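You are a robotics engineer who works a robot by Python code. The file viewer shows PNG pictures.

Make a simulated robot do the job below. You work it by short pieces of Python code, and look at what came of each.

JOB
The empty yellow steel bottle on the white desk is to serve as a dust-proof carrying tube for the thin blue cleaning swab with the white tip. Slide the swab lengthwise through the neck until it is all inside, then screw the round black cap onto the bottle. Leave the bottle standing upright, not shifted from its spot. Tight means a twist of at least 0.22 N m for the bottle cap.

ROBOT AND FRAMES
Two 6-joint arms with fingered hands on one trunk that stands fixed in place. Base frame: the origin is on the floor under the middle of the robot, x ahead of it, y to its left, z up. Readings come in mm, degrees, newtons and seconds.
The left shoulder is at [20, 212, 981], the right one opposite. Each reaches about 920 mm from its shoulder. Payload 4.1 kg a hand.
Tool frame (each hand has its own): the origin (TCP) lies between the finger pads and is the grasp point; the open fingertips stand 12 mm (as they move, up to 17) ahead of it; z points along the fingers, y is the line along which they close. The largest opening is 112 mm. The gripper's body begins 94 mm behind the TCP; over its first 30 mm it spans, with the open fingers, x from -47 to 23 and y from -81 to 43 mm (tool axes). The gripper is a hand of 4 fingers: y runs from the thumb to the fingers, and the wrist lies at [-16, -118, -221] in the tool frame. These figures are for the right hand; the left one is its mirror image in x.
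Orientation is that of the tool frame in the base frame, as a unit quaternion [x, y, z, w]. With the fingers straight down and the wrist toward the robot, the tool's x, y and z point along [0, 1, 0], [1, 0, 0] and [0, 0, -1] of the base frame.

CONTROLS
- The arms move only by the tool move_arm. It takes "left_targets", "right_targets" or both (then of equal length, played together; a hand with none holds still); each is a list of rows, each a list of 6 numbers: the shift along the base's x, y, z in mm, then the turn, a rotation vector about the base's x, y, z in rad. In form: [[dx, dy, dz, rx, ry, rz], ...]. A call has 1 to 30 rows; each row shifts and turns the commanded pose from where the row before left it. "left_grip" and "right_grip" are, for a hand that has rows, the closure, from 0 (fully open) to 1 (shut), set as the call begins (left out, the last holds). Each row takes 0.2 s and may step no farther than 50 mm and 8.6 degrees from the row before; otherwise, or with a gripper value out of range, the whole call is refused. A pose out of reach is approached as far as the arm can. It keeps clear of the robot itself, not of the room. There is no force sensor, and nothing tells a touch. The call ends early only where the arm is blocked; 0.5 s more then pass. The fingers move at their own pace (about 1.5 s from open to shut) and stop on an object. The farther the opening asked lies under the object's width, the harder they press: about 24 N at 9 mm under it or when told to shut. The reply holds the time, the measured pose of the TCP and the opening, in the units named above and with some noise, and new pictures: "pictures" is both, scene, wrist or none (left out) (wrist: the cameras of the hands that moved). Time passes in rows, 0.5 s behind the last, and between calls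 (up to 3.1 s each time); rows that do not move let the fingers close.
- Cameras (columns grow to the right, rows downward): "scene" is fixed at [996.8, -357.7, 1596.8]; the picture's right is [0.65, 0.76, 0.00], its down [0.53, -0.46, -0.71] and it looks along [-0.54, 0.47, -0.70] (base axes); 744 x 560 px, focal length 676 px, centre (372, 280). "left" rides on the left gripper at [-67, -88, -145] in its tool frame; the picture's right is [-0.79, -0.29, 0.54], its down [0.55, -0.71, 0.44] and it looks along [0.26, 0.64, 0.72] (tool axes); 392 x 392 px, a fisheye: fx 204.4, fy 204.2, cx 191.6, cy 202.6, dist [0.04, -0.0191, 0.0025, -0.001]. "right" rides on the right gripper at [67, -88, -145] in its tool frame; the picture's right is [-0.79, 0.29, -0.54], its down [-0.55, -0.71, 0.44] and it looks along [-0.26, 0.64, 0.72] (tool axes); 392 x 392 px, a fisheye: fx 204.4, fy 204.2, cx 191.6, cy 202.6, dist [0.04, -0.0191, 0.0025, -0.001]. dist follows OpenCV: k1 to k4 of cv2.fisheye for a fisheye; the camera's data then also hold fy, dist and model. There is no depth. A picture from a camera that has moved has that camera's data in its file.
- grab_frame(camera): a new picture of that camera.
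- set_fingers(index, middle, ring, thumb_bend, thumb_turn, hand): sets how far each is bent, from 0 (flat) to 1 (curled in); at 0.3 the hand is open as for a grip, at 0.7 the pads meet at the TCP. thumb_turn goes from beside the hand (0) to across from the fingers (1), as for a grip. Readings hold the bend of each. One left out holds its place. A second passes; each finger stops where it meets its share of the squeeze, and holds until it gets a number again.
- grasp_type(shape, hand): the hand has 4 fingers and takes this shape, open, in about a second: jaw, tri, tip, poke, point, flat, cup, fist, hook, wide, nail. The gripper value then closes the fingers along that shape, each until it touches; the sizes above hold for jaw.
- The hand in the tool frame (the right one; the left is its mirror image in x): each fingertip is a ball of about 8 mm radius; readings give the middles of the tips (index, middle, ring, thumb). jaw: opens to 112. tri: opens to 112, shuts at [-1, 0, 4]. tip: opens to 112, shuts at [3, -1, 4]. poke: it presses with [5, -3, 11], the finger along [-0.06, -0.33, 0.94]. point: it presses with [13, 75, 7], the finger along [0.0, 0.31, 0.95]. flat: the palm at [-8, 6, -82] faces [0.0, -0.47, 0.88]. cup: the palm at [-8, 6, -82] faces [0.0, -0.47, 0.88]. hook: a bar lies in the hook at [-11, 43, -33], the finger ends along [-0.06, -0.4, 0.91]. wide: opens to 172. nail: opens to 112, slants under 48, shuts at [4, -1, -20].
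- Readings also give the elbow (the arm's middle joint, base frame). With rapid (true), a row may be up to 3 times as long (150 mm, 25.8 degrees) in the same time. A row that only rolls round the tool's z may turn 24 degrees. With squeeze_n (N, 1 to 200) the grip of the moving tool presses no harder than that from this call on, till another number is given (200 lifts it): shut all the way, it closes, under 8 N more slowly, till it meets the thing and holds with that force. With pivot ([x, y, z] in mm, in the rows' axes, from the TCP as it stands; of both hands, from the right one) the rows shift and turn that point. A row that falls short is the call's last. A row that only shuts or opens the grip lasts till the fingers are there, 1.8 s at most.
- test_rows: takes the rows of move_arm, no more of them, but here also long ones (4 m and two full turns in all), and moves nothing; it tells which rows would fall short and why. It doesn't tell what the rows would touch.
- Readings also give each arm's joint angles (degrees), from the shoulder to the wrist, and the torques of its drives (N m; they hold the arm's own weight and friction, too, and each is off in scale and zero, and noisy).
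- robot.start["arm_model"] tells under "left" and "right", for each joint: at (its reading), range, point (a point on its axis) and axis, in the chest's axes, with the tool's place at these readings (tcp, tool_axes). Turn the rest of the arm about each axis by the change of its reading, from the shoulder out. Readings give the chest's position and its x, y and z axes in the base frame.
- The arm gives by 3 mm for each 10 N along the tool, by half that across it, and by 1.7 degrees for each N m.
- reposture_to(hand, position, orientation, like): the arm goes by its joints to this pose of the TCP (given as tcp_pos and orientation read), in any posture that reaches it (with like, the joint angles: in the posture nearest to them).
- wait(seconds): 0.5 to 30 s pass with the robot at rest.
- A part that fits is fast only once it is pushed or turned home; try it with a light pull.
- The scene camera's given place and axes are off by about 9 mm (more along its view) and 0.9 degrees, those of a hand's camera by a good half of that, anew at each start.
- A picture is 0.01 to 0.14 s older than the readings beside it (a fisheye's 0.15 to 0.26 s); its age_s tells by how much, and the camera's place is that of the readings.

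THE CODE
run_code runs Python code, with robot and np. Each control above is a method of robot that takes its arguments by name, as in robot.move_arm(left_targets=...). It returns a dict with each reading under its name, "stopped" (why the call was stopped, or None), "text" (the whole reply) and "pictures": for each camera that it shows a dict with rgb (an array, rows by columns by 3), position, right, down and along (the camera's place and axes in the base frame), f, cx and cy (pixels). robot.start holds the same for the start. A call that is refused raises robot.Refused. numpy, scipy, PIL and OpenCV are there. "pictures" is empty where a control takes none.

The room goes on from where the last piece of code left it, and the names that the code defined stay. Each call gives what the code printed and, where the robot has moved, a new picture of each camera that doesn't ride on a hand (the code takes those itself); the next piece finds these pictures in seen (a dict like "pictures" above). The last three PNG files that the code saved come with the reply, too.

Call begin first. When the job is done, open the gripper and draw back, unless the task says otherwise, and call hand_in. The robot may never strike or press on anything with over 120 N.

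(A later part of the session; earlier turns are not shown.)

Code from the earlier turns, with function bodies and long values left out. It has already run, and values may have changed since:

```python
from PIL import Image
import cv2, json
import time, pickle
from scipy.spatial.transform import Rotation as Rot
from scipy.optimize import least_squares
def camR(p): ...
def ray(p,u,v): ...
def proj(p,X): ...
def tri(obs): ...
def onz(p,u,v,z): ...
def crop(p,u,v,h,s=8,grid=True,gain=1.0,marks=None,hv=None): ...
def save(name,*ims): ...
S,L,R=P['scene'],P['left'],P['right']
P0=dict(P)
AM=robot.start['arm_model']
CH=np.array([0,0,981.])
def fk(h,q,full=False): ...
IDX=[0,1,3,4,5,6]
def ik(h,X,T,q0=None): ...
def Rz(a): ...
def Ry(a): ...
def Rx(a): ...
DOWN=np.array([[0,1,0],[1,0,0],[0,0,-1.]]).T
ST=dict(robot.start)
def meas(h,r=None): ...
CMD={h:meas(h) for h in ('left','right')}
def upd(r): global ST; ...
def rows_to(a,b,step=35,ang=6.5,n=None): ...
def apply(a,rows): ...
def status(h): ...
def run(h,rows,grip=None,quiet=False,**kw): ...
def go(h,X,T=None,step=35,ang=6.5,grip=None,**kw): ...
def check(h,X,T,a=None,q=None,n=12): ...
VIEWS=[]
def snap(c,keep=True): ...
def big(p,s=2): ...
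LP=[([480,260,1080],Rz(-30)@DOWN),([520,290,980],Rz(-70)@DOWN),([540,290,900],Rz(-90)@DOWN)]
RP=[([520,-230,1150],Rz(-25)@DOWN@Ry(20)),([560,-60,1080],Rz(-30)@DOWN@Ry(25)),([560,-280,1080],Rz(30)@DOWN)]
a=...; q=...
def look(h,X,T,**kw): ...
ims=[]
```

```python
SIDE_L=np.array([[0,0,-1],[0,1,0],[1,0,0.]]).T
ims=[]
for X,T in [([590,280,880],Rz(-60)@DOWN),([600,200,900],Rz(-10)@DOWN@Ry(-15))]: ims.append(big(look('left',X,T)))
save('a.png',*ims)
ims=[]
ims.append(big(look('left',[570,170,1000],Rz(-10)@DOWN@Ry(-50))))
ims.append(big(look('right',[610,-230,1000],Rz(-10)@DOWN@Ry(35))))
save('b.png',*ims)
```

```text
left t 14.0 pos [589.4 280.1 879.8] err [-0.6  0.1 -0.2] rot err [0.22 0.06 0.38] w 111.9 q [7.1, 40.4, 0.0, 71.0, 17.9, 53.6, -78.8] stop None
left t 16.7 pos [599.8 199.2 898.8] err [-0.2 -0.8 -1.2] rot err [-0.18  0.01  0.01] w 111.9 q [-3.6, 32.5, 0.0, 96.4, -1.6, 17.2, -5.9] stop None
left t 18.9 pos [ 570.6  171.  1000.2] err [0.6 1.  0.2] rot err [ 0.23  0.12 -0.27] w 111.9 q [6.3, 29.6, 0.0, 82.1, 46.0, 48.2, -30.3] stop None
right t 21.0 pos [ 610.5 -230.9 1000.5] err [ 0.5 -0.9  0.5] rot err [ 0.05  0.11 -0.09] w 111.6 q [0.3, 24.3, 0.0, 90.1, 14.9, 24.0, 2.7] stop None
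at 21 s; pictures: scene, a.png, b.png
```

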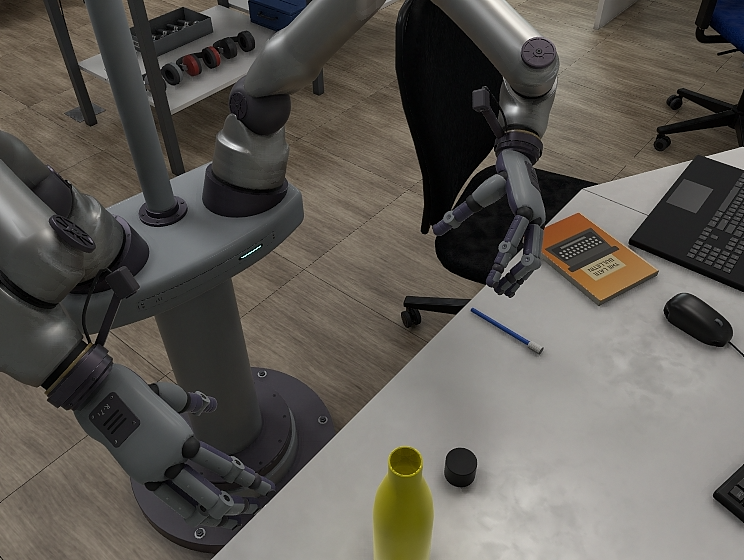

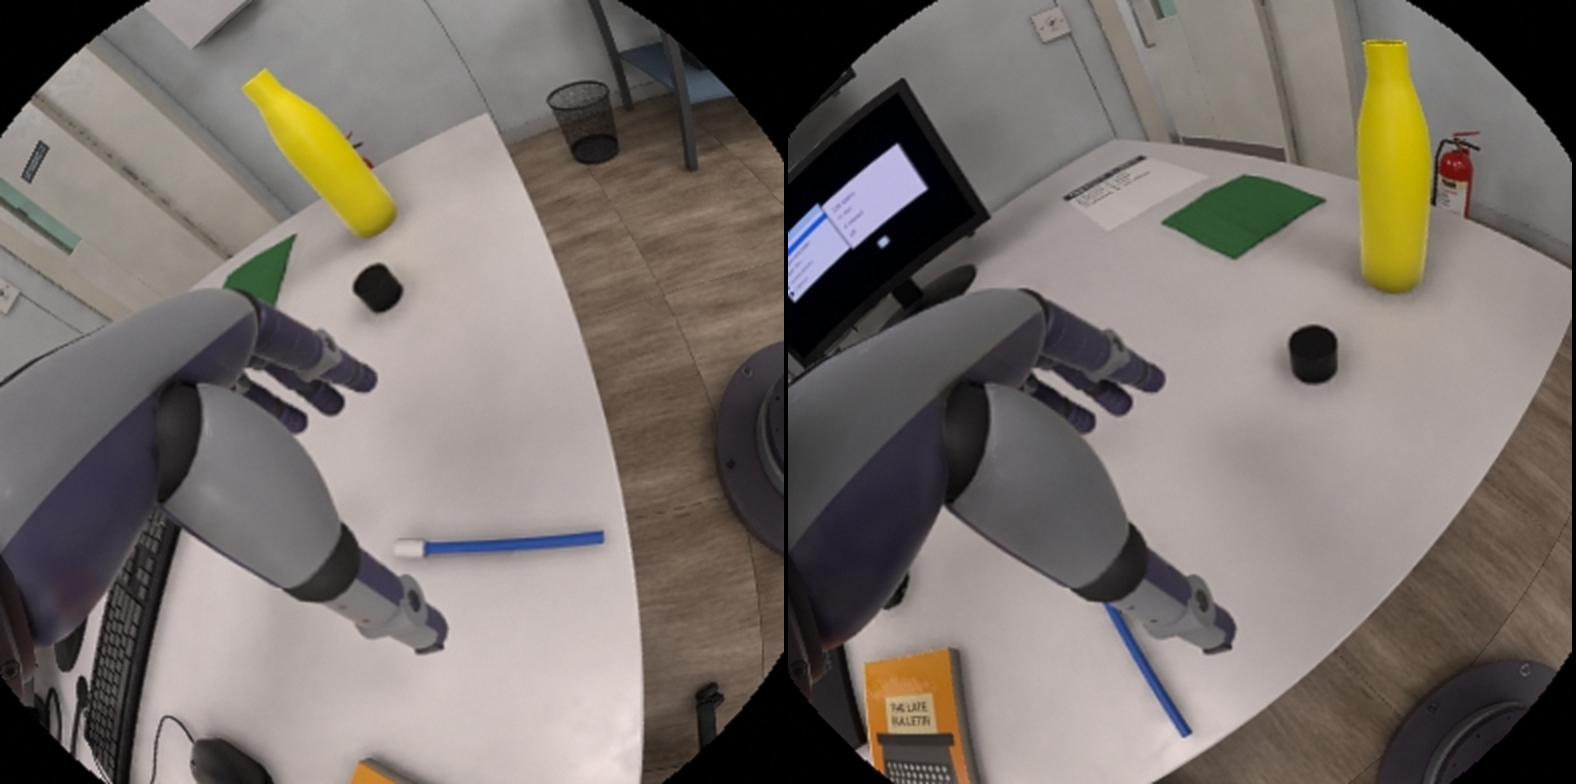

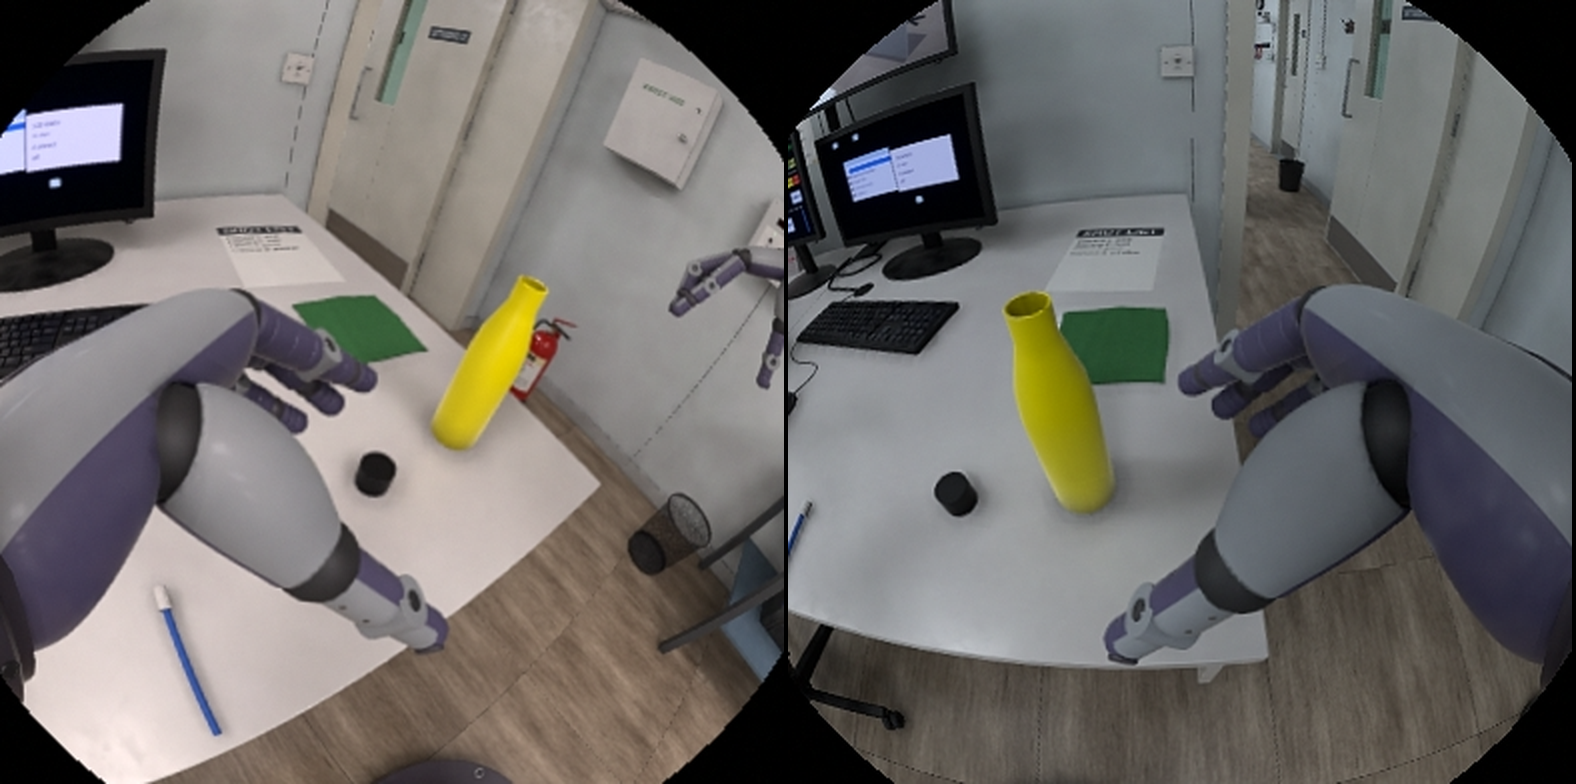

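```python
print([ (i,p['cam']) for i,p in enumerate(VIEWS)])
def rays(p,uv):
    uv=np.atleast_2d(uv).astype(float)
    if p.get('model')=='fisheye':
        x=(uv[:,0]-p['cx'])/p['f']; y=(uv[:,1]-p['cy'])/p['fy']; td=np.hypot(x,y)+1e-12; k=p['dist']; t=td.copy()
        for i in range(20): t=td/(1+k[0]*t**2+k[1]*t**4+k[2]*t**6+k[3]*t**8)
        return np.stack([x/td*np.sin(t),y/td*np.sin(t),np.cos(t)],1)
    d=np.stack([(uv[:,0]-p['cx'])/p['f'],(uv[:,1]-p['cy'])/p['f'],np.ones(len(uv))],1)
    return d/np.linalg.norm(d,axis=1)[:,None]
# hand masks
HM={}
poly=np.array([[0,375],[90,325],[205,280],[255,285],[345,335],[388,372],[380,398],[350,415],[312,440],[345,520],[380,555],[430,580],[458,630],[440,662],[355,640],[290,600],[160,515],[60,660],[40,784],[0,784]])/2
m=np.zeros((392,392),np.uint8); cv2.fillPoly(m,[poly.astype(np.int32)],1); HM['left']=cv2.dilate(m,np.ones((5,5)))
poly=np.array([[784,365],[690,320],[570,278],[520,280],[425,335],[382,375],[390,402],[420,420],[455,445],[420,520],[395,560],[335,590],[310,640],[325,672],[410,660],[490,610],[620,525],[700,650],[745,680],[745,784],[784,784]])/2
m=np.zeros((392,392),np.uint8); cv2.fillPoly(m,[poly.astype(np.int32)],1); HM['right']=cv2.dilate(m,np.ones((5,5)))
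HM['scene']=np.zeros((560,744),np.uint8)
def contour(p,score,thr,seed,U=4):
    s=cv2.resize(score.astype(np.float32),None,fx=U,fy=U,interpolation=cv2.INTER_CUBIC)
    m=(s>thr).astype(np.uint8); n,lab,st,cen=cv2.connectedComponentsWithStats(m)
    ys,xs=np.nonzero(m)
    if len(xs)==0: return None
    d=np.hypot(xs/U-seed[0],ys/U-seed[1]); j=d.argmin()
    if d[j]>8: return None
    cs,_=cv2.findContours((lab==lab[ys[j],xs[j]]).astype(np.uint8),cv2.RETR_EXTERNAL,cv2.CHAIN_APPROX_NONE)
    c=(max(cs,key=len)[:,0,:]+.5)/U-.5
    H,W=score.shape
    ok=(c[:,0]>2)&(c[:,0]<W-3)&(c[:,1]>2)&(c[:,1]<H-3)
    c=c[ok]; c=c[HM[p['cam']][c[:,1].round().astype(int),c[:,0].round().astype(int)]==0]
    return c
def inside(p,uv):
    H,W=p['rgb'].shape[:2]
    return 5<uv[0]<W-5 and 5<uv[1]<H-5 and HM[p['cam']][int(uv[1]),int(uv[0])]==0
def loc(a,uv,r=1): 
    u,v=int(round(uv[0])),int(round(uv[1])); return a[max(0,v-r):v+r+1,max(0,u-r):u+r+1]
CON=[];tiles=[]
for i,p in enumerate(VIEWS):
    a=p['rgb'].astype(float); o={}
    ysc=(a[...,0]+a[...,1])/2-a[...,2]
    uv=proj(p,[751,-110,960])
    if inside(p,uv): o['bot']=contour(p,ysc,0.5*np.median(loc(ysc,uv,2))+3,uv)
    g=a.mean(2); uv=proj(p,[711,41,767])
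    if inside(p,uv):
        w=loc(g,uv,25); o['cap']=contour(p,-g,-(np.percentile(w,3)+np.median(w))/2*0.95,uv)
    bs=a[...,2]-a[...,0]; uv=proj(p,[540,290,754])
    if inside(p,uv):
        w=loc(bs,uv,10); o['swab']=contour(p,bs,(w.max()*0.9+np.median(w))/2,uv)
    CON.append({k:v for k,v in o.items() if v is not None})
    im=big(p).copy()
    for k,c in CON[-1].items():
        for q in c[::3]: im[int(q[1]*2+1),int(q[0]*2+1)]=(255,0,0)
    tiles.append(cv2.resize(im,(520,520),interpolation=cv2.INTER_AREA))
tiles+= [tiles[0]*0]*2
Image.fromarray(np.vstack([np.hstack(tiles[i:i+4]) for i in (1,5,9)])).save('a.png')
sift=cv2.SIFT_create(contrastThreshold=0.015)
KP=[]
for p in VIEWS:
    g=cv2.cvtColor(big(p),cv2.COLOR_RGB2GRAY); mk=cv2.resize(1-HM[p['cam']],None,fx=2,fy=2,interpolation=cv2.INTER_NEAREST)
    k,d=sift.detectAndCompute(g,mk); KP.append(((np.array([x.pt for x in k])-0.25+.5)/2-.5,d))
MT=[]
bf=cv2.BFMatcher()
for i in range(len(VIEWS)):
  for j in range(i+1,len(VIEWS)):
    ms=[a for a,b in bf.knnMatch(KP[i][1],KP[j][1],k=2) if a.distance<0.72*b.distance]
    if len(ms)<4: continue
    a=rays(VIEWS[i],KP[i][0][[m.queryIdx for m in ms]]); b=rays(VIEWS[j],KP[j][0][[m.trainIdx for m in ms]])
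    A=a@camR(VIEWS[i]).T;B=b@camR(VIEWS[j]).T;t=VIEWS[j]['position']-VIEWS[i]['position'];t=t/np.linalg.norm(t)
    e=np.einsum('ij,ij->i',np.cross(t,A),B)/np.sqrt((np.cross(t,A)**2).sum(1)+(np.cross(t,B)**2).sum(1))*204
    ok=np.abs(e)<4
    if ok.sum()>=4: MT.append((i,j,a[ok],b[ok])); print(i,j,ok.sum(),len(ms),round(np.median(np.abs(e[ok])),2),end=' | ')
```

```text
[(0, 'scene'), (1, 'left'), (2, 'right'), (3, 'left'), (4, 'right'), (5, 'left'), (6, 'left'), (7, 'right'), (8, 'right'), (9, 'left'), (10, 'left'), (11, 'left'), (12, 'right')]
0 1 8 130 0.41 | 0 2 16 116 1.93 | 0 3 7 92 0.7 | 0 4 4 131 1.88 | 0 5 8 114 2.18 | 0 6 14 106 2.97 | 0 7 9 125 1.56 | 0 8 7 126 0.73 | 0 9 4 98 1.1 | 0 10 10 113 1.19 | 0 11 10 140 1.25 | 0 12 5 117 1.01 | 1 2 54 75 1.52 | 1 3 108 154 0.32 | 1 4 41 92 2.0 | 1 5 36 90 0.19 | 1 6 27 86 0.25 | 1 7 56 119 2.07 | 1 8 68 101 1.24 | 1 9 36 83 0.19 | 1 10 55 120 0.18 | 1 11 44 121 0.19 | 1 12 37 86 1.79 | 2 3 62 116 0.91 | 2 4 146 224 0.22 | 2 5 33 89 0.88 | 2 6 26 107 0.77 | 2 7 131 229 0.46 | 2 8 148 192 0.17 | 2 9 42 101 0.73 | 2 10 62 128 0.9 | 2 11 71 141 1.01 | 2 12 120 183 0.18 | 3 4 46 76 1.35 | 3 5 87 135 0.18 | 3 6 60 105 0.17 | 3 7 61 123 1.59 | 3 8 57 93 0.9 | 3 9 63 105 0.13 | 3 10 90 135 0.37 | 3 11 90 139 0.76 | 3 12 41 87 1.25 | 4 5 37 71 1.24 | 4 6 33 72 1.08 | 4 7 220 287 0.25 | 4 8 117 155 0.45 | 4 9 55 87 1.22 | 4 10 42 82 1.67 | 4 11 82 122 1.79 | 4 12 137 192 0.31 | 5 6 202 240 0.15 | 5 7 47 81 1.42 | 5 8 28 52 0.83 | 5 9 164 203 0.34 | 5 10 38 71 1.16 | 5 11 153 194 1.44 | 5 12 29 45 1.1 | 6 7 29 38 1.23 | 6 8 12 31 0.97 | 6 9 130 156 0.47 | 6 10 26 53 1.1 | 6 11 110 134 0.93 | 6 12 10 28 0.71 | 7 8 107 144 0.91 | 7 9 52 72 1.4 | 7 10 60 94 1.96 | 7 11 97 128 2.16 | 7 12 93 151 0.62 | 8 9 39 92 0.95 | 8 10 70 125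 1.16 | 8 11 55 113 1.34 | 8 12 262 346 0.17 | 9 10 57 85 0.59 | 9 11 143 169 0.69 | 9 12 15 24 1.05 | 10 11 81 128 0.7 | 10 12 39 55 1.5 | 11 12 34 66 1.54 |
at 21 s; pictures: none, as the robot has not moved
```

```python
CAMS=['scene','left','right']
def campose(p,cal,dv=None):
    c=cal[p['cam']]; R0=camR(p); o=np.array(p['position'],float)+R0@c[:3]; Rm=R0@Rot.from_rotvec(np.radians(c[3:])).as_matrix()
    if dv is not None: o=o+dv[:3]; Rm=Rot.from_rotvec(np.radians(dv[3:])).as_matrix()@Rm
    return o,Rm
# silhouette distance for a surface of revolution with a vertical axis
def sd_rev(o,D,cx,cy,zs,rs):
    # min over stacked discs of the angular distance between ray and circle (signed, px at f=204)
    t=(zs[None,:]-o[2])/D[:,2:3]
    px=o[0]+t*D[:,0:1]-cx; py=o[1]+t*D[:,1:2]-cy; rr=np.hypot(px,py)+1e-9
    nx=px/rr; ny=py/rr
    # gradient of the radial distance with respect to ray angle
    dn=nx*D[:,0:1]+ny*D[:,1:2]
    gr=np.abs(t)*np.sqrt(1+(dn/D[:,2:3])**2)
    return ((rr-rs[None,:])/gr).min(1)
def sd_seg(o,D,A,B,r):
    s=np.linspace(0,1,200)[None,:,None]; C=A+(B-A)*s-o
    L=np.linalg.norm(C,axis=2); d=np.linalg.norm(np.cross(C,D[:,None,:]),axis=2)
    return ((d-r)/L).min(1)
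KN=np.array([0,.015,.04,.1,.3,.5,.6,.67,.74,.8,.85,.9,1.0])
R0=np.array([26,30,32,33,33.5,34,34,33,30,25,20,17.5,17.5])
from scipy.interpolate import PchipInterpolator
DATA=[]
for i,p in enumerate(VIEWS):
    for k,c in CON[i].items():
        n={'bot':70,'cap':24,'swab':40}[k]
        if k=='swab': continue
        c=c[np.linspace(0,len(c)-1,n).astype(int)]; DATA.append((i,k,rays(p,c)))
nv=len(VIEWS)
MS=[(i,j,a[:60],b[:60]) for i,j,a,b in MT if i>0]
def unpack(x):
    cal={c:x[6*i:6*i+6] for i,c in enumerate(CAMS)}; dv=x[18:18+6*nv].reshape(nv,6); y=x[18+6*nv:]
    return cal,dv,y
def resid(x,parts=False):
    cal,dv,y=unpack(x); ps=[campose(p,cal,dv[i]) for i,p in enumerate(VIEWS)]
    zd,bx,by,bz,cx,cy,cz,cr=y[:8]; f=np.r_[np.linspace(0,.05,8),np.linspace(.06,1,150)]
    zs=zd+(bz-zd)*f; rs=PchipInterpolator(KN,y[8:])(f)
    out=[];pp={}
    for i,k,d in DATA:
        o,Rm=ps[i]; D=d@Rm.T
        e=sd_rev(o,D,bx,by,zs,rs) if k=='bot' else sd_rev(o,D,cx,cy,np.linspace(zd,cz,20),np.full(20,cr))
        e=e*VIEWS[i]['f']; out.append(e/0.6); pp[(i,k)]=e
    for i,j,a,b in MS:
        A=a@ps[i][1].T;B=b@ps[j][1].T;t=ps[j][0]-ps[i][0];t=t/np.linalg.norm(t);ca=np.cross(t,A)
        e=(ca*B).sum(1)/np.sqrt((ca**2).sum(1)+(np.cross(t,B)**2).sum(1))*204; out.append(e/0.5); pp[(i,j)]=e
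    if parts: return pp
    dat=np.concatenate(out); dat=np.sign(dat)*np.sqrt(np.log1p(dat**2))
    pr=np.r_[cal['scene']/[6,6,9,.6,.6,.6],cal['left']/[3,3,5,.4,.4,.4],cal['right']/[3,3,5,.4,.4,.4],(dv[1:]/[.5,.5,.5,.12,.12,.12]).ravel(),dv[0]/0.001,(y[8:]-R0)/10]
    return np.r_[dat,pr]
x0=np.r_[np.zeros(18+6*nv),752,751,-110,1003,711,41,781,21,R0]
t0=time.time()
sol=least_squares(resid,x0,x_scale=np.r_[np.tile([3,3,3,.3,.3,.3],3+nv),np.ones(8+len(R0))*2],max_nfev=25)
CAL,DV,Y=unpack(sol.x); print(time.time()-t0,sol.cost,CAL,Y,sep='\n'); print(DV)
sd=np.sqrt(np.diag(np.linalg.inv(sol.jac.T@sol.jac))); print(sd[:18],sd[18+6*nv:])
pp=resid(sol.x,True); print({k:round(float(np.median(np.abs(v))),2) for k,v in pp.items()})
```

```text
39.017030000686646
1057.9376207275382
{'scene': array([-12.87,   9.08,  22.44,   0.62,   0.4 ,   1.1 ]), 'left': array([ 4.94,  1.65,  2.41, -0.29,  0.13, -0.33]), 'right': array([-0.77,  2.14,  4.58,  0.3 , -0.27, -0.02])}
[ 758.37  741.22 -109.71 1002.58  702.     37.86  789.4    20.62   19.41   21.68   24.54   28.88   31.3    31.92   31.6    30.06   26.42   22.26   18.87
   16.42   16.73]
[[-0.   -0.   -0.    0.    0.   -0.  ]
 [-0.01 -0.03 -0.37 -0.11  0.2  -0.  ]
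 [-0.24  0.04 -0.33 -0.01 -0.06  0.  ]
 [-0.15  0.04  0.36  0.08 -0.06 -0.04]
 [ 0.18 -0.8   0.13  0.02 -0.04 -0.01]
 [-0.05  0.18 -0.24 -0.03 -0.1  -0.07]
 [ 0.05 -0.1  -0.13 -0.12 -0.06 -0.05]
 [ 0.23  0.1   0.42  0.03 -0.08  0.02]
 [ 0.37 -0.42 -0.05 -0.03 -0.   -0.02]
 [-0.07 -0.02 -0.4  -0.06  0.02  0.06]
 [-0.24  0.28  0.57 -0.01  0.11  0.05]
 [ 0.47 -0.1   0.1  -0.06  0.03  0.07]
 [-0.49  0.89  0.03 -0.02  0.1   0.08]]
[1.48 1.87 3.29 0.13 0.14 0.19 0.54 0.46 0.91 0.06 0.07 0.08 0.65 0.62 1.   0.07 0.08 0.08] [1.02 0.66 0.6  0.9  0.64 0.57 0.98 0.15 0.78 0.77 0.71 0.42 0.21 0.18 0.2  0.21 0.24 0.25 0.28 0.16 0.22]
{(0, 'bot'): 0.18, (0, 'cap'): 0.34, (1, 'bot'): 0.37, (1, 'cap'): 0.09, (2, 'bot'): 0.44, (2, 'cap'): 0.14, (3, 'bot'): 0.15, (3, 'cap'): 0.08, (4, 'bot'): 0.28, (4, 'cap'): 0.15, (5, 'bot'): 0.19, (6, 'bot'): 0.12, (7, 'bot'): 0.65, (7, 'cap'): 0.15, (8, 'bot'): 0.33, (8, 'cap'): 0.09, (9, 'bot'): 0.32, (9, 'cap'): 0.12, (10, 'bot'): 0.28, (10, 'cap'): 0.12, (11, 'bot'): 0.29, (11, 'cap'): 0.1, (12, 'bot'): 0.34, (12, 'cap'): 0.17, (1, 2): 0.12, (1, 3): 0.12, (1, 4): 0.25, (1, 5): 0.12, (1, 6): 0.18, (1, 7): 0.19, (1, 8): 0.2, (1, 9): 0.14, (1, 10): 0.17, (1, 11): 0.16, (1, 12): 0.14, (2, 3): 0.19, (2, 4): 0.11, (2, 5): 0.2, (2, 6): 0.39, (2, 7): 0.13, (2, 8): 0.21, (2, 9): 0.2, (2, 10): 0.19, (2, 11): 0.14, (2, 12): 0.13, (3, 4): 0.14, (3, 5): 0.17, (3, 6): 0.16, (3, 7): 0.16, (3, 8): 0.22, (3, 9): 0.12, (3, 10): 0.12, (3, 11): 0.12, (3, 12): 0.2, (4, 5): 0.2, (4, 6): 0.25, (4, 7): 0.35, (4, 8): 0.26, (4, 9): 0.14, (4, 10): 0.18, (4, 11): 0.15, (4, 12): 0.17, (5, 6): 0.23, (5, 7): 0.14, (5, 8): 0.35, (5, 9): 0.2, (5, 10): 0.17, (5, 11): 0.28, (5, 12): 0.21, (6, 7): 0.23, (6, 8): 0.44, (6, 9): 0.24, (6, 10): 0.31, (6, 11): 0.19, (6, 12): 0.11, (7, 8):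 0.11, (7, 9): 0.17, (7, 10): 0.13, (7, 11): 0.15, (7, 12): 0.16, (8, 9): 0.31, (8, 10): 0.23, (8, 11): 0.19, (8, 12): 0.13, (9, 10): 0.14, (9, 11): 0.26, (9, 12): 0.14, (10, 11): 0.23, (10, 12): 0.16, (11, 12): 0.15}
at 21 s; pictures: none, as the robot has not moved
```

View /workdir/runs/start0/a.png

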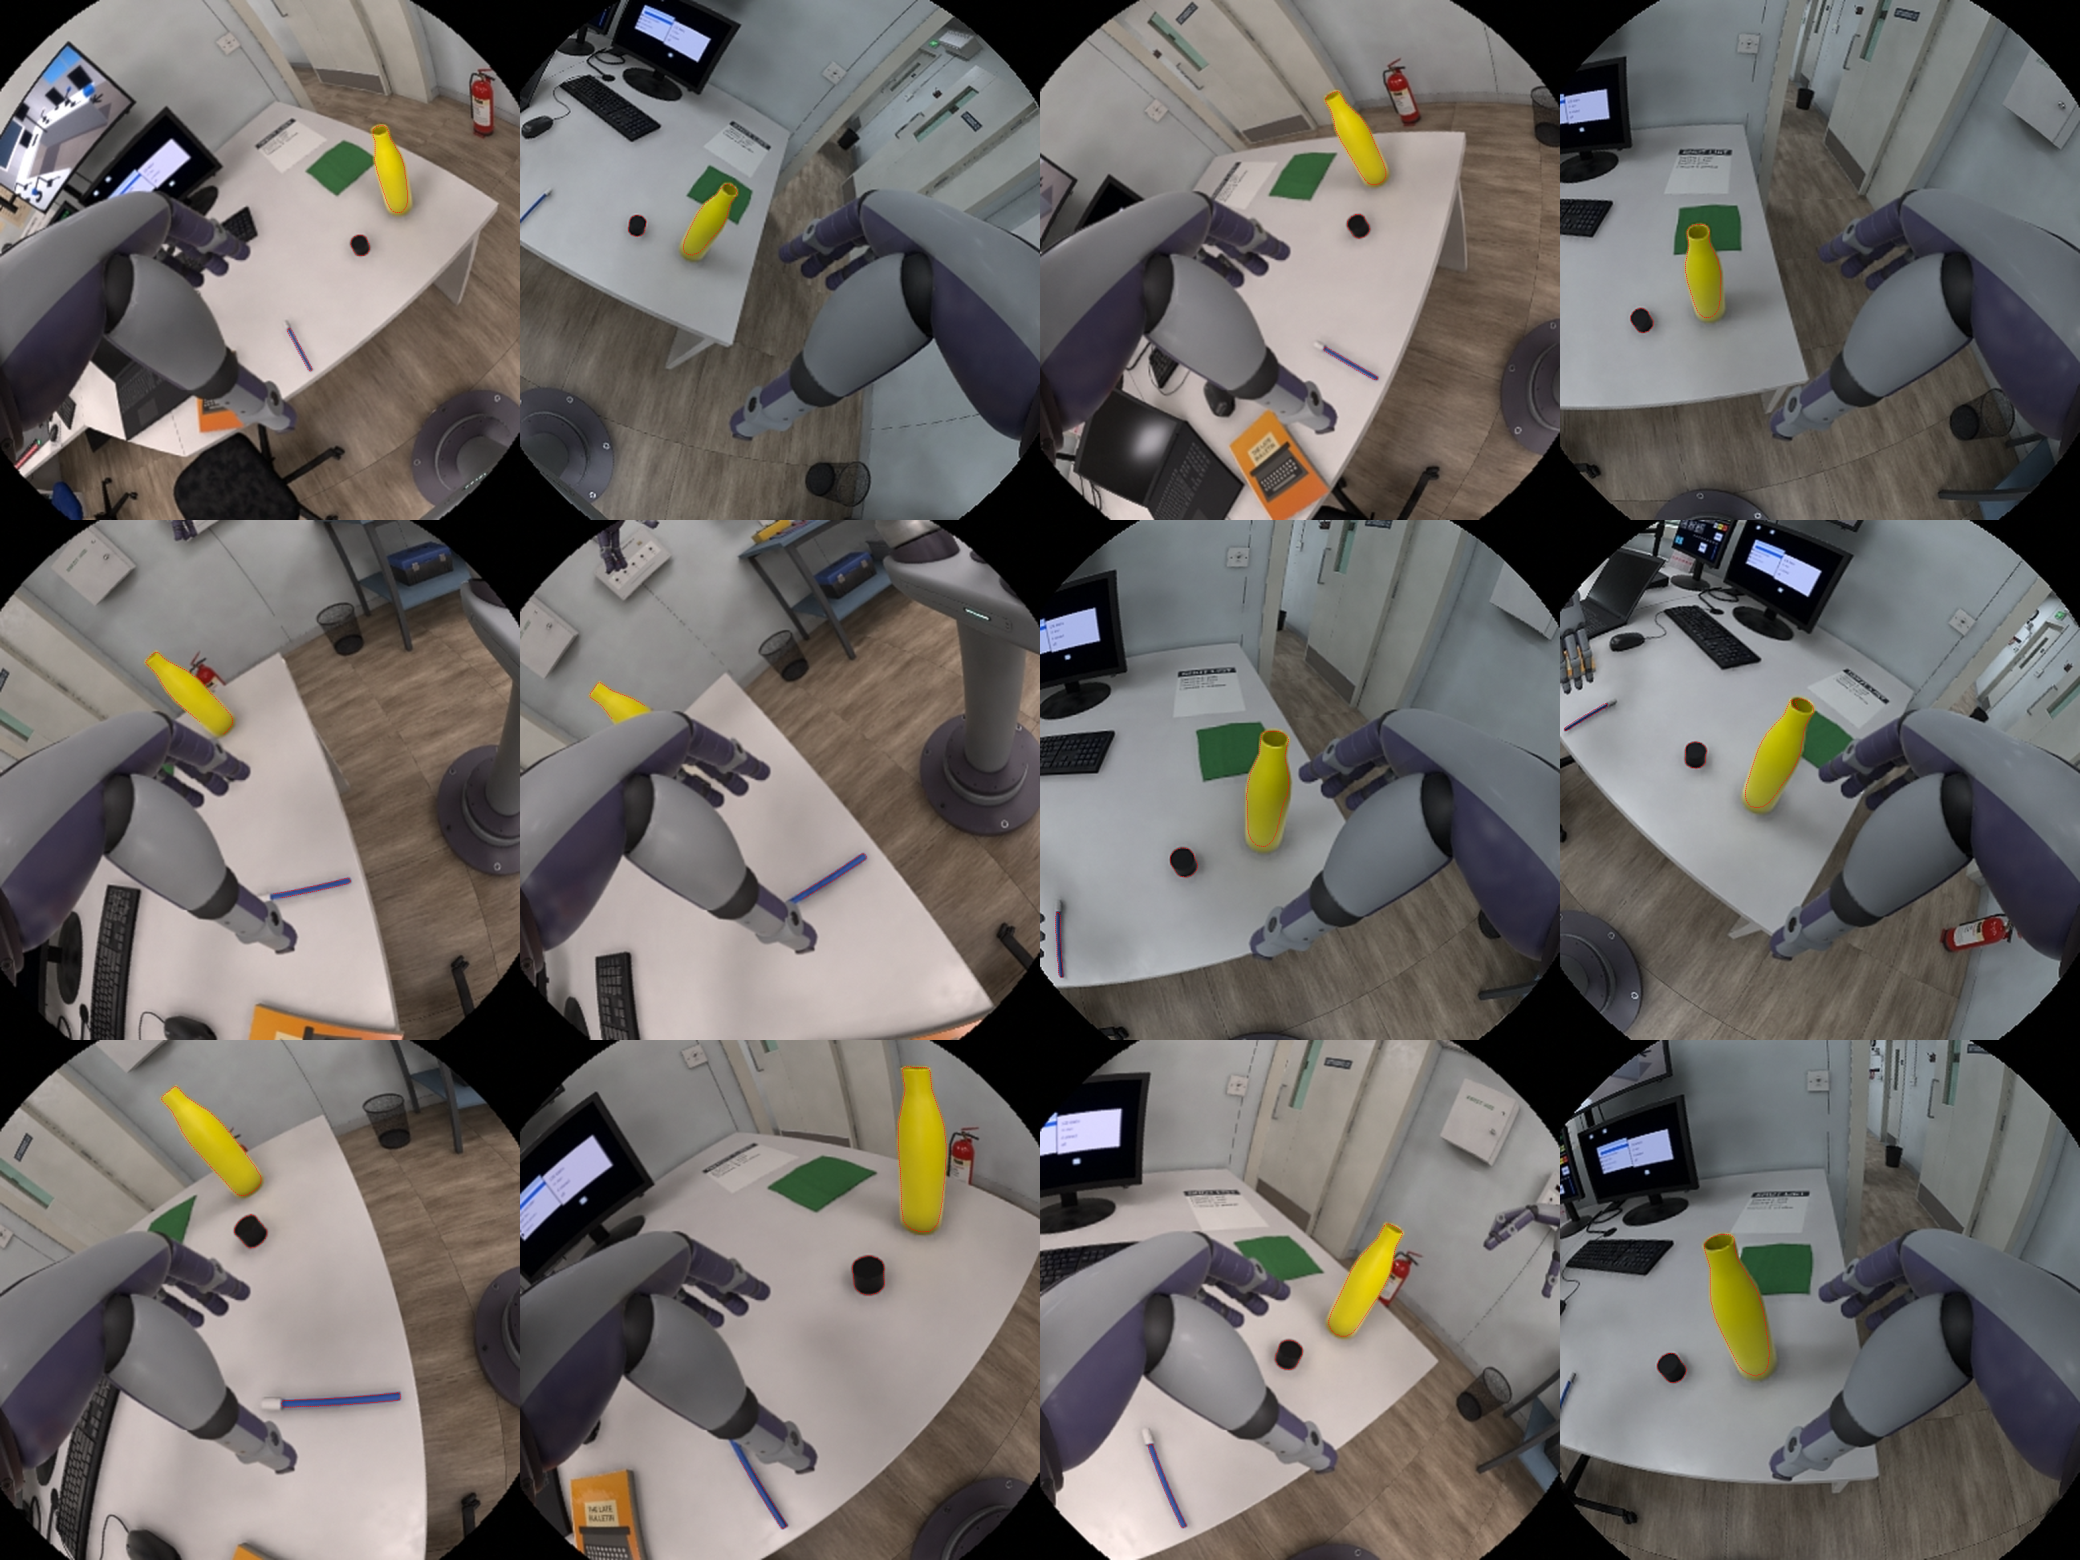

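```python
from scipy.ndimage import map_coordinates
def fixed(p,dv=None):
    o,Rm=campose(p,CAL,dv); q=dict(p); q['position']=o; q['right'],q['down'],q['along']=Rm.T; return q
F=[fixed(p,DV[i]) for i,p in enumerate(VIEWS)]
for nm,uv,z in [('b1',(262,373.5),30),('b2',(323,420),30),('b3',(139.5,473),30),('b4',(200,533),30),('b5',(176.5,396.5),30),('k1',(578.5,213),770),('k2',(523,238),770),('k3',(600,302),770),('k4',(658,272),770)]:
    X=onz(F[0],*uv,z); print(nm,X,[(i,proj(F[i],X).round(0).tolist()) for i in range(1,nv) if inside(F[i],proj(F[i],X))])
save('a.png',crop(VIEWS[0],590,258,80,5,hv=60),crop(VIEWS[3],180,350,45,7))
save('b.png',crop(VIEWS[0],230,455,110,4,hv=95),crop(VIEWS[6],348,190,50,7))
save('c.png',crop(VIEWS[1],350,330,45,7),crop(VIEWS[8],35,335,45,7),crop(VIEWS[10],65,355,40,7))
```

```text
b1 [-148.43  208.83   30.  ] [(1, [330.0, 379.0])]
b2 [ 94.55 238.75  30.  ] [(1, [311.0, 348.0]), (3, [357.0, 326.0]), (5, [374.0, 265.0]), (6, [365.0, 233.0])]
b3 [ -95.9  -208.97   30.  ] [(2, [51.0, 370.0]), (5, [376.0, 177.0]), (6, [337.0, 153.0]), (8, [30.0, 384.0])]
b4 [ 145.99 -179.02   30.  ] [(1, [371.0, 302.0]), (2, [62.0, 334.0]), (3, [384.0, 249.0]), (5, [342.0, 193.0]), (6, [309.0, 179.0]), (8, [53.0, 355.0]), (9, [374.0, 191.0]), (10, [364.0, 338.0])]
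b5 [-243.42  -16.15   30.  ] [(1, [371.0, 372.0]), (2, [13.0, 372.0]), (6, [377.0, 161.0])]
k1 [482.52 607.63 770.  ] [(1, [153.0, 321.0])]
k2 [457.83 471.92 770.  ] [(3, [217.0, 362.0]), (5, [295.0, 380.0]), (6, [353.0, 364.0])]
k3 [647.6  436.84 770.  ] [(1, [178.0, 260.0]), (5, [189.0, 357.0]), (8, [29.0, 112.0]), (9, [177.0, 369.0]), (10, [85.0, 318.0])]
k4 [673.05 572.01 770.  ] [(3, [144.0, 329.0]), (8, [25.0, 94.0]), (10, [42.0, 326.0])]
at 21 s; pictures: a.png, b.png, c.png
```

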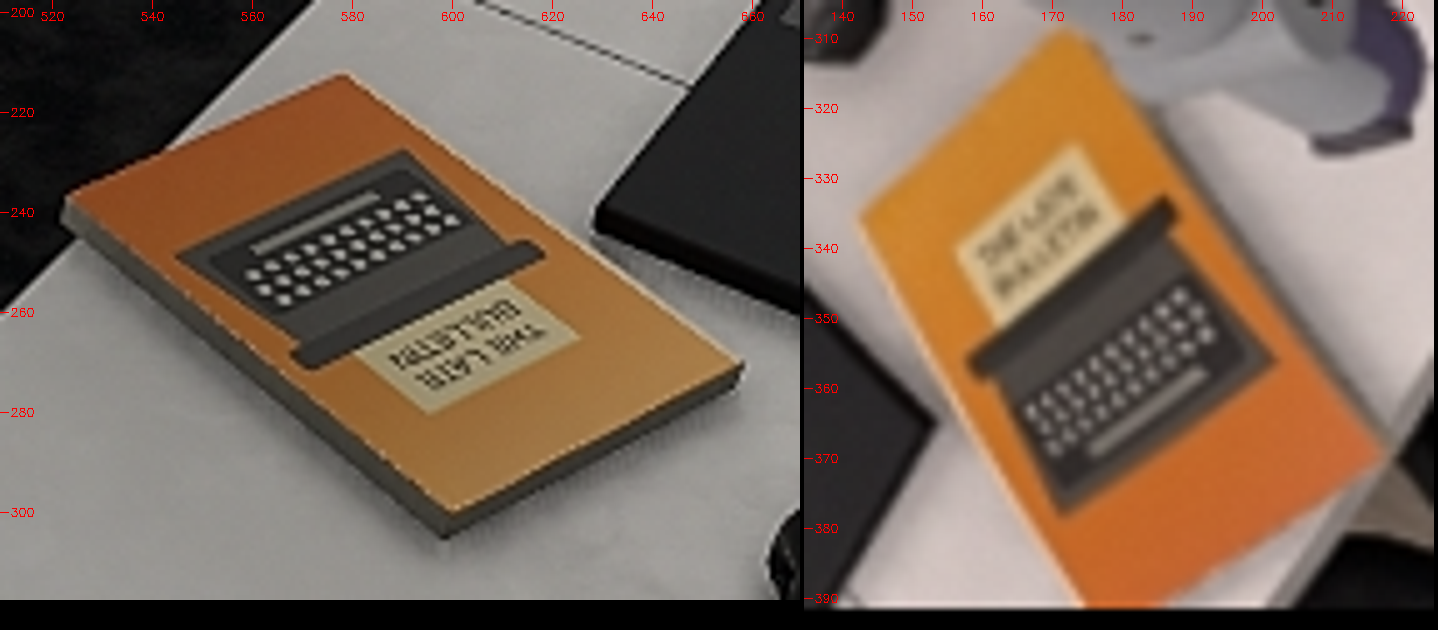

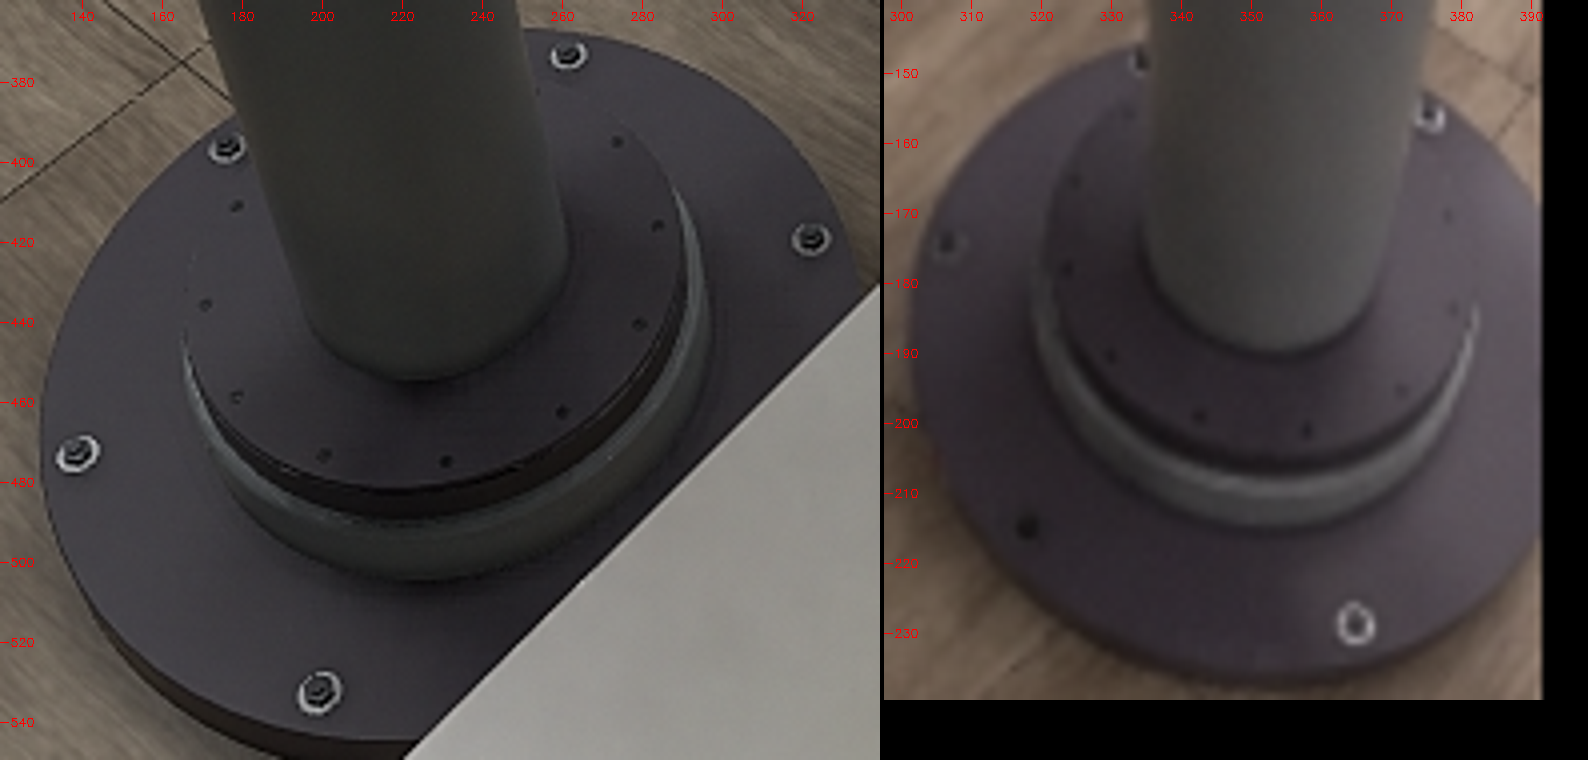

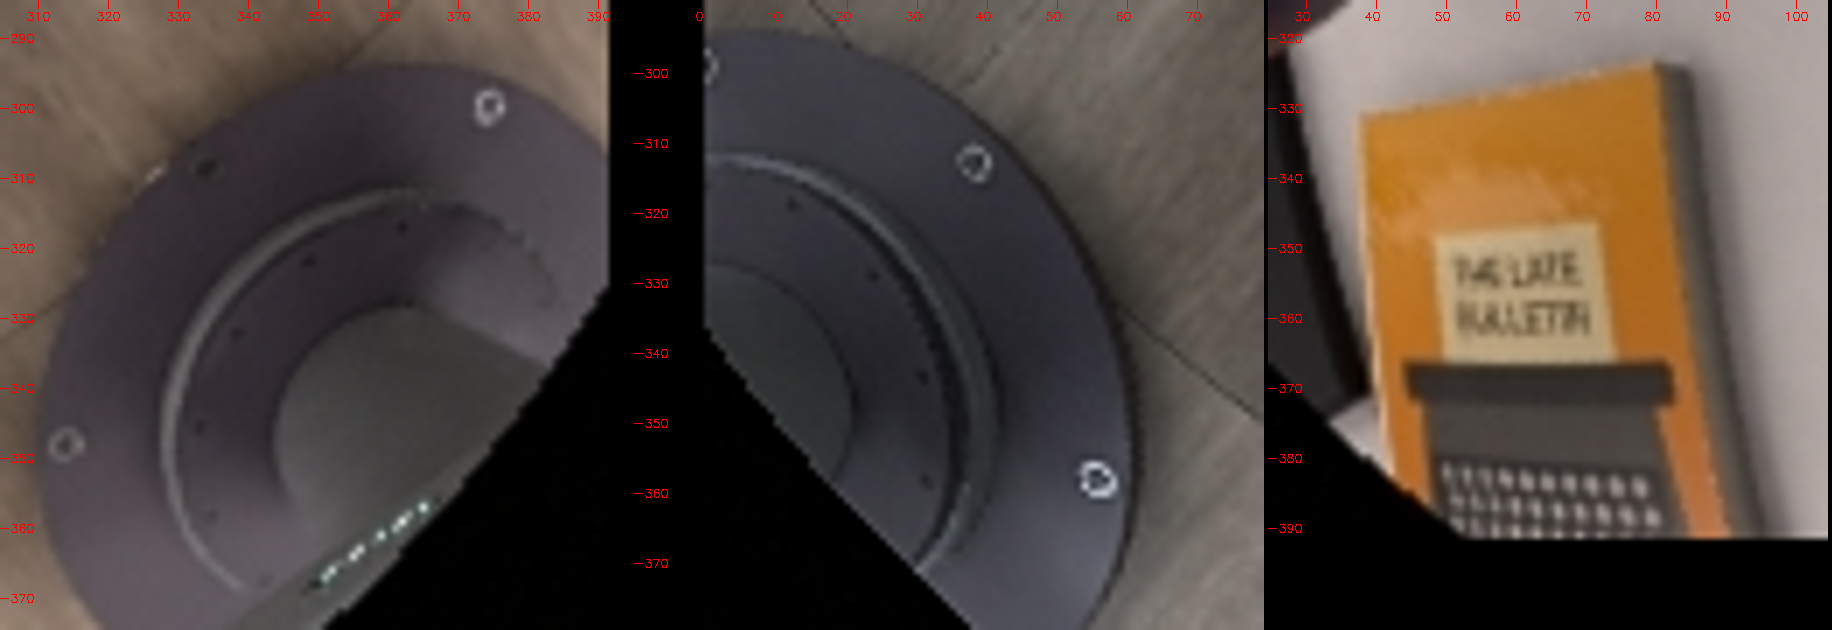

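```python
PT={'k2':[(0,522.1,236.9),(3,217.5,369.6)],'k3':[(0,599.5,300.1),(3,172.1,307.9),(10,79.8,323.2)],'k4':[(0,658.5,270.1),(3,142.4,335.2),(10,37.6,331.1)],
'A':[(0,595.5,280.3),(3,173.6,324.6),(10,71.5,346.1)],'B':[(0,625.7,265.1),(3,155.6,339.8),(10,48.4,348.5)],'C':[(0,544.5,248.9),(3,202.4,356.1)],'D':[(0,590.3,227.3),(3,171.5,378.5)],
'b2':[(0,322.25,419.5),(6,364.9,228.6),(1,313.8,347.9)],'b3':[(0,139,473),(6,334.5,148.2)],'b4':[(0,199.25,532.75),(6,306.5,174.4),(1,374.4,299.6),(8,55.8,357.9)],'b5':[(0,176,396.5),(6,375.4,156.2)],'b6':[(6,317.9,214.6),(1,333.9,308.4),(8,38.1,312.8)]}
PTD={k:[(i,rays(VIEWS[i],[u,v])[0]) for i,u,v in o] for k,o in PT.items()}
def refine(score,c,w=2.2):
    out=[]
    for k in range(4,len(c)-4):
        t=c[k+4]-c[k-4]; L=np.linalg.norm(t)
        if L>4 or L<.5: continue
        n=np.array([-t[1],t[0]])/L; s=np.linspace(-w,w,23); pr=map_coordinates(score,(c[k][None]+s[:,None]*n)[:,::-1].T,order=1)
        if pr[0]<pr[-1]: pr=pr[::-1]; s=s[::-1]
        mid=(pr[0]+pr[-1])/2; j=np.argmax(pr<mid)
        if j==0: continue
        out.append(c[k]+n*(s[j-1]+(s[j]-s[j-1])*(pr[j-1]-mid)/(pr[j-1]-pr[j])))
    return np.array(out)
def zon(p,c,cx,cy):
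    D=rays(p,c)@camR(p).T;o=p['position'];t=((cx-o[0])*D[:,0]+(cy-o[1])*D[:,1])/(D[:,0]**2+D[:,1]**2); return o[2]+t*D[:,2]
def yscore(p):
    a=p['rgb'].astype(float); return (a[...,0]+a[...,1])/2-a[...,2]
DATA=[]
for i,p in enumerate(VIEWS):
    for k,c in CON[i].items():
        if k=='bot':
            c=refine(yscore(p),c); c=c[zon(F[i],c,741,-110)>(880 if i else 930)]
        n={'bot':50,'cap':24,'swab':40}[k]
        c=c[np.linspace(0,len(c)-1,n).astype(int)]; DATA.append((i,k,rays(p,c)))
MS=[(i,j,a[:40],b[:40]) for i,j,a,b in MT if i>0]
def resid(x,parts=False):
    cal,dv,y=unpack(x); ps=[campose(p,cal,dv[i]) for i,p in enumerate(VIEWS)]
    zd,bx,by,bz,cx,cy,cz,cr=y[:8]; f=np.linspace(.3,1,100)
    zs=zd+(bz-zd)*f; rs=PchipInterpolator(KN,y[8:21])(f); sw=y[21:]
    out=[];pp={}
    for i,k,d in DATA:
        o,Rm=ps[i]; D=d@Rm.T
        if k=='swab': e=sd_seg(o,D,sw[:3],sw[3:6],sw[6])
        else: e=sd_rev(o,D,bx,by,zs,rs) if k=='bot' else sd_rev(o,D,cx,cy,np.linspace(zd,cz,20),np.full(20,cr))
        e=e*VIEWS[i]['f']; out.append(e/0.6); pp[(i,k)]=e
    for k,ob in PTD.items():
        A=np.zeros((3,3));b=np.zeros(3)
        for i,d in ob:
            D=ps[i][1]@d; M=(np.eye(3)-np.outer(D,D))*(VIEWS[i]['f']/204)**2; A+=M; b+=M@ps[i][0]
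        X=np.linalg.solve(A,b); es=[]
        for i,d in ob:
            c=ps[i][1].T@(X-ps[i][0]); es.append((c/np.linalg.norm(c)-d)*VIEWS[i]['f'])
        out.append(np.concatenate(es)/0.5); pp[k]=np.concatenate(es)
    for i,j,a,b in MS:
        A=a@ps[i][1].T;B=b@ps[j][1].T;t=ps[j][0]-ps[i][0];t=t/np.linalg.norm(t);ca=np.cross(t,A)
        e=(ca*B).sum(1)/np.sqrt((ca**2).sum(1)+(np.cross(t,B)**2).sum(1))*204; out.append(e/0.5)
    if parts: return pp
    dat=np.concatenate(out); dat=np.sign(dat)*np.sqrt(np.log1p(dat**2))
    pr=np.r_[cal['scene']/[6,6,9,.6,.6,.6],cal['left']/[3,3,5,.4,.4,.4],cal['right']/[3,3,5,.4,.4,.4],(dv[1:]/[.4,.4,.4,.12,.12,.12]).ravel(),dv[0]/0.001,(y[8:21]-R0)/10]
    return np.r_[dat,pr]
A_=tri([(F[9],300,268.5),(F[11],108.5,365),(F[7],16,342)])[0];B_=tri([(F[9],214,274),(F[11],84,306),(F[7],14.5,296)])[0];print(A_,B_)
x0=np.r_[sol.x,A_,B_,3.5]; x0[:6]=[-3,3,10,0.3,0.2,0]
sol2=least_squares(resid,x0,x_scale=np.r_[np.tile([3,3,3,.3,.3,.3],3+nv),np.ones(8+len(R0)+7)*2],max_nfev=30)
CAL,DV,Y=unpack(sol2.x); print(sol2.cost,CAL,Y,sep='\n'); print(np.abs(DV).max(0))
sd=np.sqrt(np.diag(np.linalg.inv(sol2.jac.T@sol2.jac))); print(sd[:18],sd[18+6*nv:])
pp=resid(sol2.x,True); print({k:round(float(np.median(np.abs(v))),2) for k,v in pp.items()})
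F=[fixed(p,DV[i]) for i,p in enumerate(VIEWS)]
for k,o in PT.items(): print(k,tri([(F[i],u,v) for i,u,v in o]))
```

```text
[504.59 281.16 758.8 ] [618.38 290.26 759.1 ]
752.6620238936825
{'scene': array([-8.86,  0.97, -7.83,  0.57, -0.05,  1.02]), 'left': array([ 4.47,  1.82,  2.85, -0.27,  0.12, -0.26]), 'right': array([-1.22,  2.22,  5.04,  0.33, -0.24,  0.04])}
[ 758.07  741.68 -109.76 1002.98  702.64   38.1   789.29   20.76   26.     30.     32.     33.     32.51   32.72   31.83   30.55   26.66   22.45   19.08
   16.69   17.64  506.03  281.98  761.11  617.2   290.98  763.82    3.66]
[0.4  0.79 0.46 0.15 0.17 0.1 ]
[1.2  1.72 2.19 0.09 0.08 0.11 0.44 0.39 0.79 0.06 0.07 0.08 0.59 0.57 0.89 0.07 0.08 0.08] [ 0.92  0.58  0.54  0.81  0.57  0.54  0.87  0.15 10.   10.   10.   10.   10.    0.27  0.21  0.19  0.22  0.22  0.23  0.15  0.17  0.63  0.53  0.87  0.77  0.53
  0.9   0.06]
{(0, 'bot'): 0.28, (0, 'cap'): 0.13, (0, 'swab'): 0.12, (1, 'bot'): 0.2, (1, 'cap'): 0.13, (1, 'swab'): 0.35, (2, 'bot'): 0.2, (2, 'cap'): 0.17, (3, 'bot'): 0.06, (3, 'cap'): 0.12, (3, 'swab'): 0.14, (4, 'bot'): 0.28, (4, 'cap'): 0.1, (5, 'bot'): 0.12, (5, 'swab'): 0.08, (6, 'bot'): 0.08, (6, 'swab'): 0.07, (7, 'bot'): 0.19, (7, 'cap'): 0.09, (7, 'swab'): 0.17, (8, 'bot'): 0.24, (8, 'cap'): 0.1, (8, 'swab'): 0.23, (9, 'bot'): 0.14, (9, 'cap'): 0.17, (9, 'swab'): 0.14, (10, 'bot'): 0.14, (10, 'cap'): 0.09, (10, 'swab'): 0.11, (11, 'bot'): 0.17, (11, 'cap'): 0.21, (11, 'swab'): 0.06, (12, 'bot'): 0.31, (12, 'cap'): 0.14, 'k2': 0.07, 'k3': 0.38, 'k4': 0.15, 'A': 0.04, 'B': 0.08, 'C': 0.0, 'D': 0.01, 'b2': 0.05, 'b3': 0.04, 'b4': 0.08, 'b5': 0.0, 'b6': 0.07}
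k2 (array([445.24, 486.39, 769.44]), array([0.89, 0.89]))
k3 (array([642.06, 454.15, 769.23]), array([1.87, 2.34, 1.67]))
k4 (array([667.83, 591.43, 769.53]), array([0.85, 0.97, 0.41]))
A (array([608.24, 486.7 , 770.38]), array([0.26, 0.39, 0.2 ]))
B (array([621.58, 560.48, 770.59]), array([0.45, 1.34, 1.06]))
C (array([494.98, 489.23, 769.21]), array([0.05, 0.05]))
D (array([514.84, 603.96, 769.22]), array([0.06, 0.06]))
b2 (array([ 90.97, 223.74,  43.68]), array([0.42, 0.79, 0.53]))
b3 (array([ -93.02, -229.88,   51.04]), array([0.6, 0.6]))
b4 (array([ 148.65, -198.7 ,   49.49]), array([0.86, 0.63, 1.14, 1.07]))
b5 (array([-247.36,  -35.6 ,   43.75]), array([0.06, 0.06]))
b6 (array([242.18,  27.94,  50.93]), array([1.07, 0.75, 0.43]))
at 21 s; pictures: none, as the robot has not moved
```

```python
ZD=758.; BOT=np.array([741.7,-109.8,1003.]); CAP=np.array([702.6,38.1,789.3])
SA=Y[21:24].copy(); SB=Y[24:27].copy(); su=(SB-SA)/np.linalg.norm(SB-SA); SEND=SA-su*3.6
syaw=np.degrees(np.arctan2(su[1],su[0])); print(SEND,syaw)
TS=Rz(-90+syaw)@DOWN
go('right',[540,-260,1060],Rz(-10)@DOWN@Ry(25))
print(check('left',[530,284,900],TS)); go('left',[530,284,900],TS)
upd(robot.grasp_type(shape='nail',hand='left'))
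def fing(h): print(h,ST[h+'_shape'],'w',ST[h+'_grip_width'],'bend',ST[h+'_bend'],'tips',ST[h+'_fingertips'])
fing('left')
Z=[0]*6
ims=[]
for g in (0.6,0.75,0.85,0.93,1.0):
    run('left',[Z,Z],grip=g,quiet=True); print(g); fing('left')
    if g in (0.85,1.0): upd(robot.wait(seconds=.5)); ims.append(big(snap('left',False)))
save('a.png',*ims)
s=snap('scene',False); save('b.png',crop(s,500,230,70,6,gain=1.4))
```

```text
[502.45 281.69 761.02] 4.631736305098077
right t 22.5 pos [ 540.1 -260.1 1060. ] err [ 0.1 -0.1  0. ] rot err [ 0.28  0.09 -0.28] w 111.6 q [-4.3, 10.4, 0.0, 100.7, -10.0, 28.8, 22.8] stop None
(array([  7.87,  38.12,   0.  ,  70.36,  17.99,  71.87, -99.44]), np.float64(7.464667174599395e-12), np.float64(6.201011411963108))
left t 25.8 pos [529.7 284.5 901.6] err [-0.3  0.5  1.6] rot err [ 0.22  0.12 -0.05] w 111.9 q [7.7, 38.0, 0.0, 70.6, 17.8, 71.7, -99.3] stop None
left nail w 108.3 bend [0.31, 0.9, 0.9, 0.3, 0.97] tips [[-11.5, 61.8, 4.9], [10.8, -13.8, -33.4], [27.0, -18.8, -39.1], [0.2, -63.7, 1.5]]
0.6
left nail w 44.0 bend [0.64, 0.91, 0.94, 0.43, 1.0] tips [[-9.1, 28.8, -19.5], [10.9, -15.5, -35.0], [27.5, -20.7, -46.8], [-1.4, -29.3, -18.5]]
0.75
left nail w 28.2 bend [0.72, 0.91, 0.94, 0.5, 1.0] tips [[-8.7, 19.7, -20.1], [10.9, -15.5, -35.0], [26.9, -20.9, -45.2], [-1.3, -22.6, -21.3]]
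0.85
left nail w 17.1 bend [0.74, 0.91, 0.94, 0.5, 1.0] tips [[-7.6, 14.7, -18.4], [10.9, -15.5, -35.0], [26.9, -20.9, -45.2], [0.0, -17.3, -21.0]]
0.93
left nail w 8.3 bend [0.76, 0.91, 0.94, 0.5, 1.0] tips [[-7.2, 11.4, -20.0], [10.8, -15.9, -34.7], [26.9, -20.9, -45.2], [-1.8, -13.1, -21.2]]
1.0
left nail w 0.1 bend [0.8, 0.92, 0.95, 1.0, 1.0] tips [[-7.2, 2.3, -19.8], [10.6, -16.8, -38.1], [27.3, -22.0, -47.5], [0.1, -6.9, -21.2]]
at 35 s; pictures: scene, a.png, b.png
```

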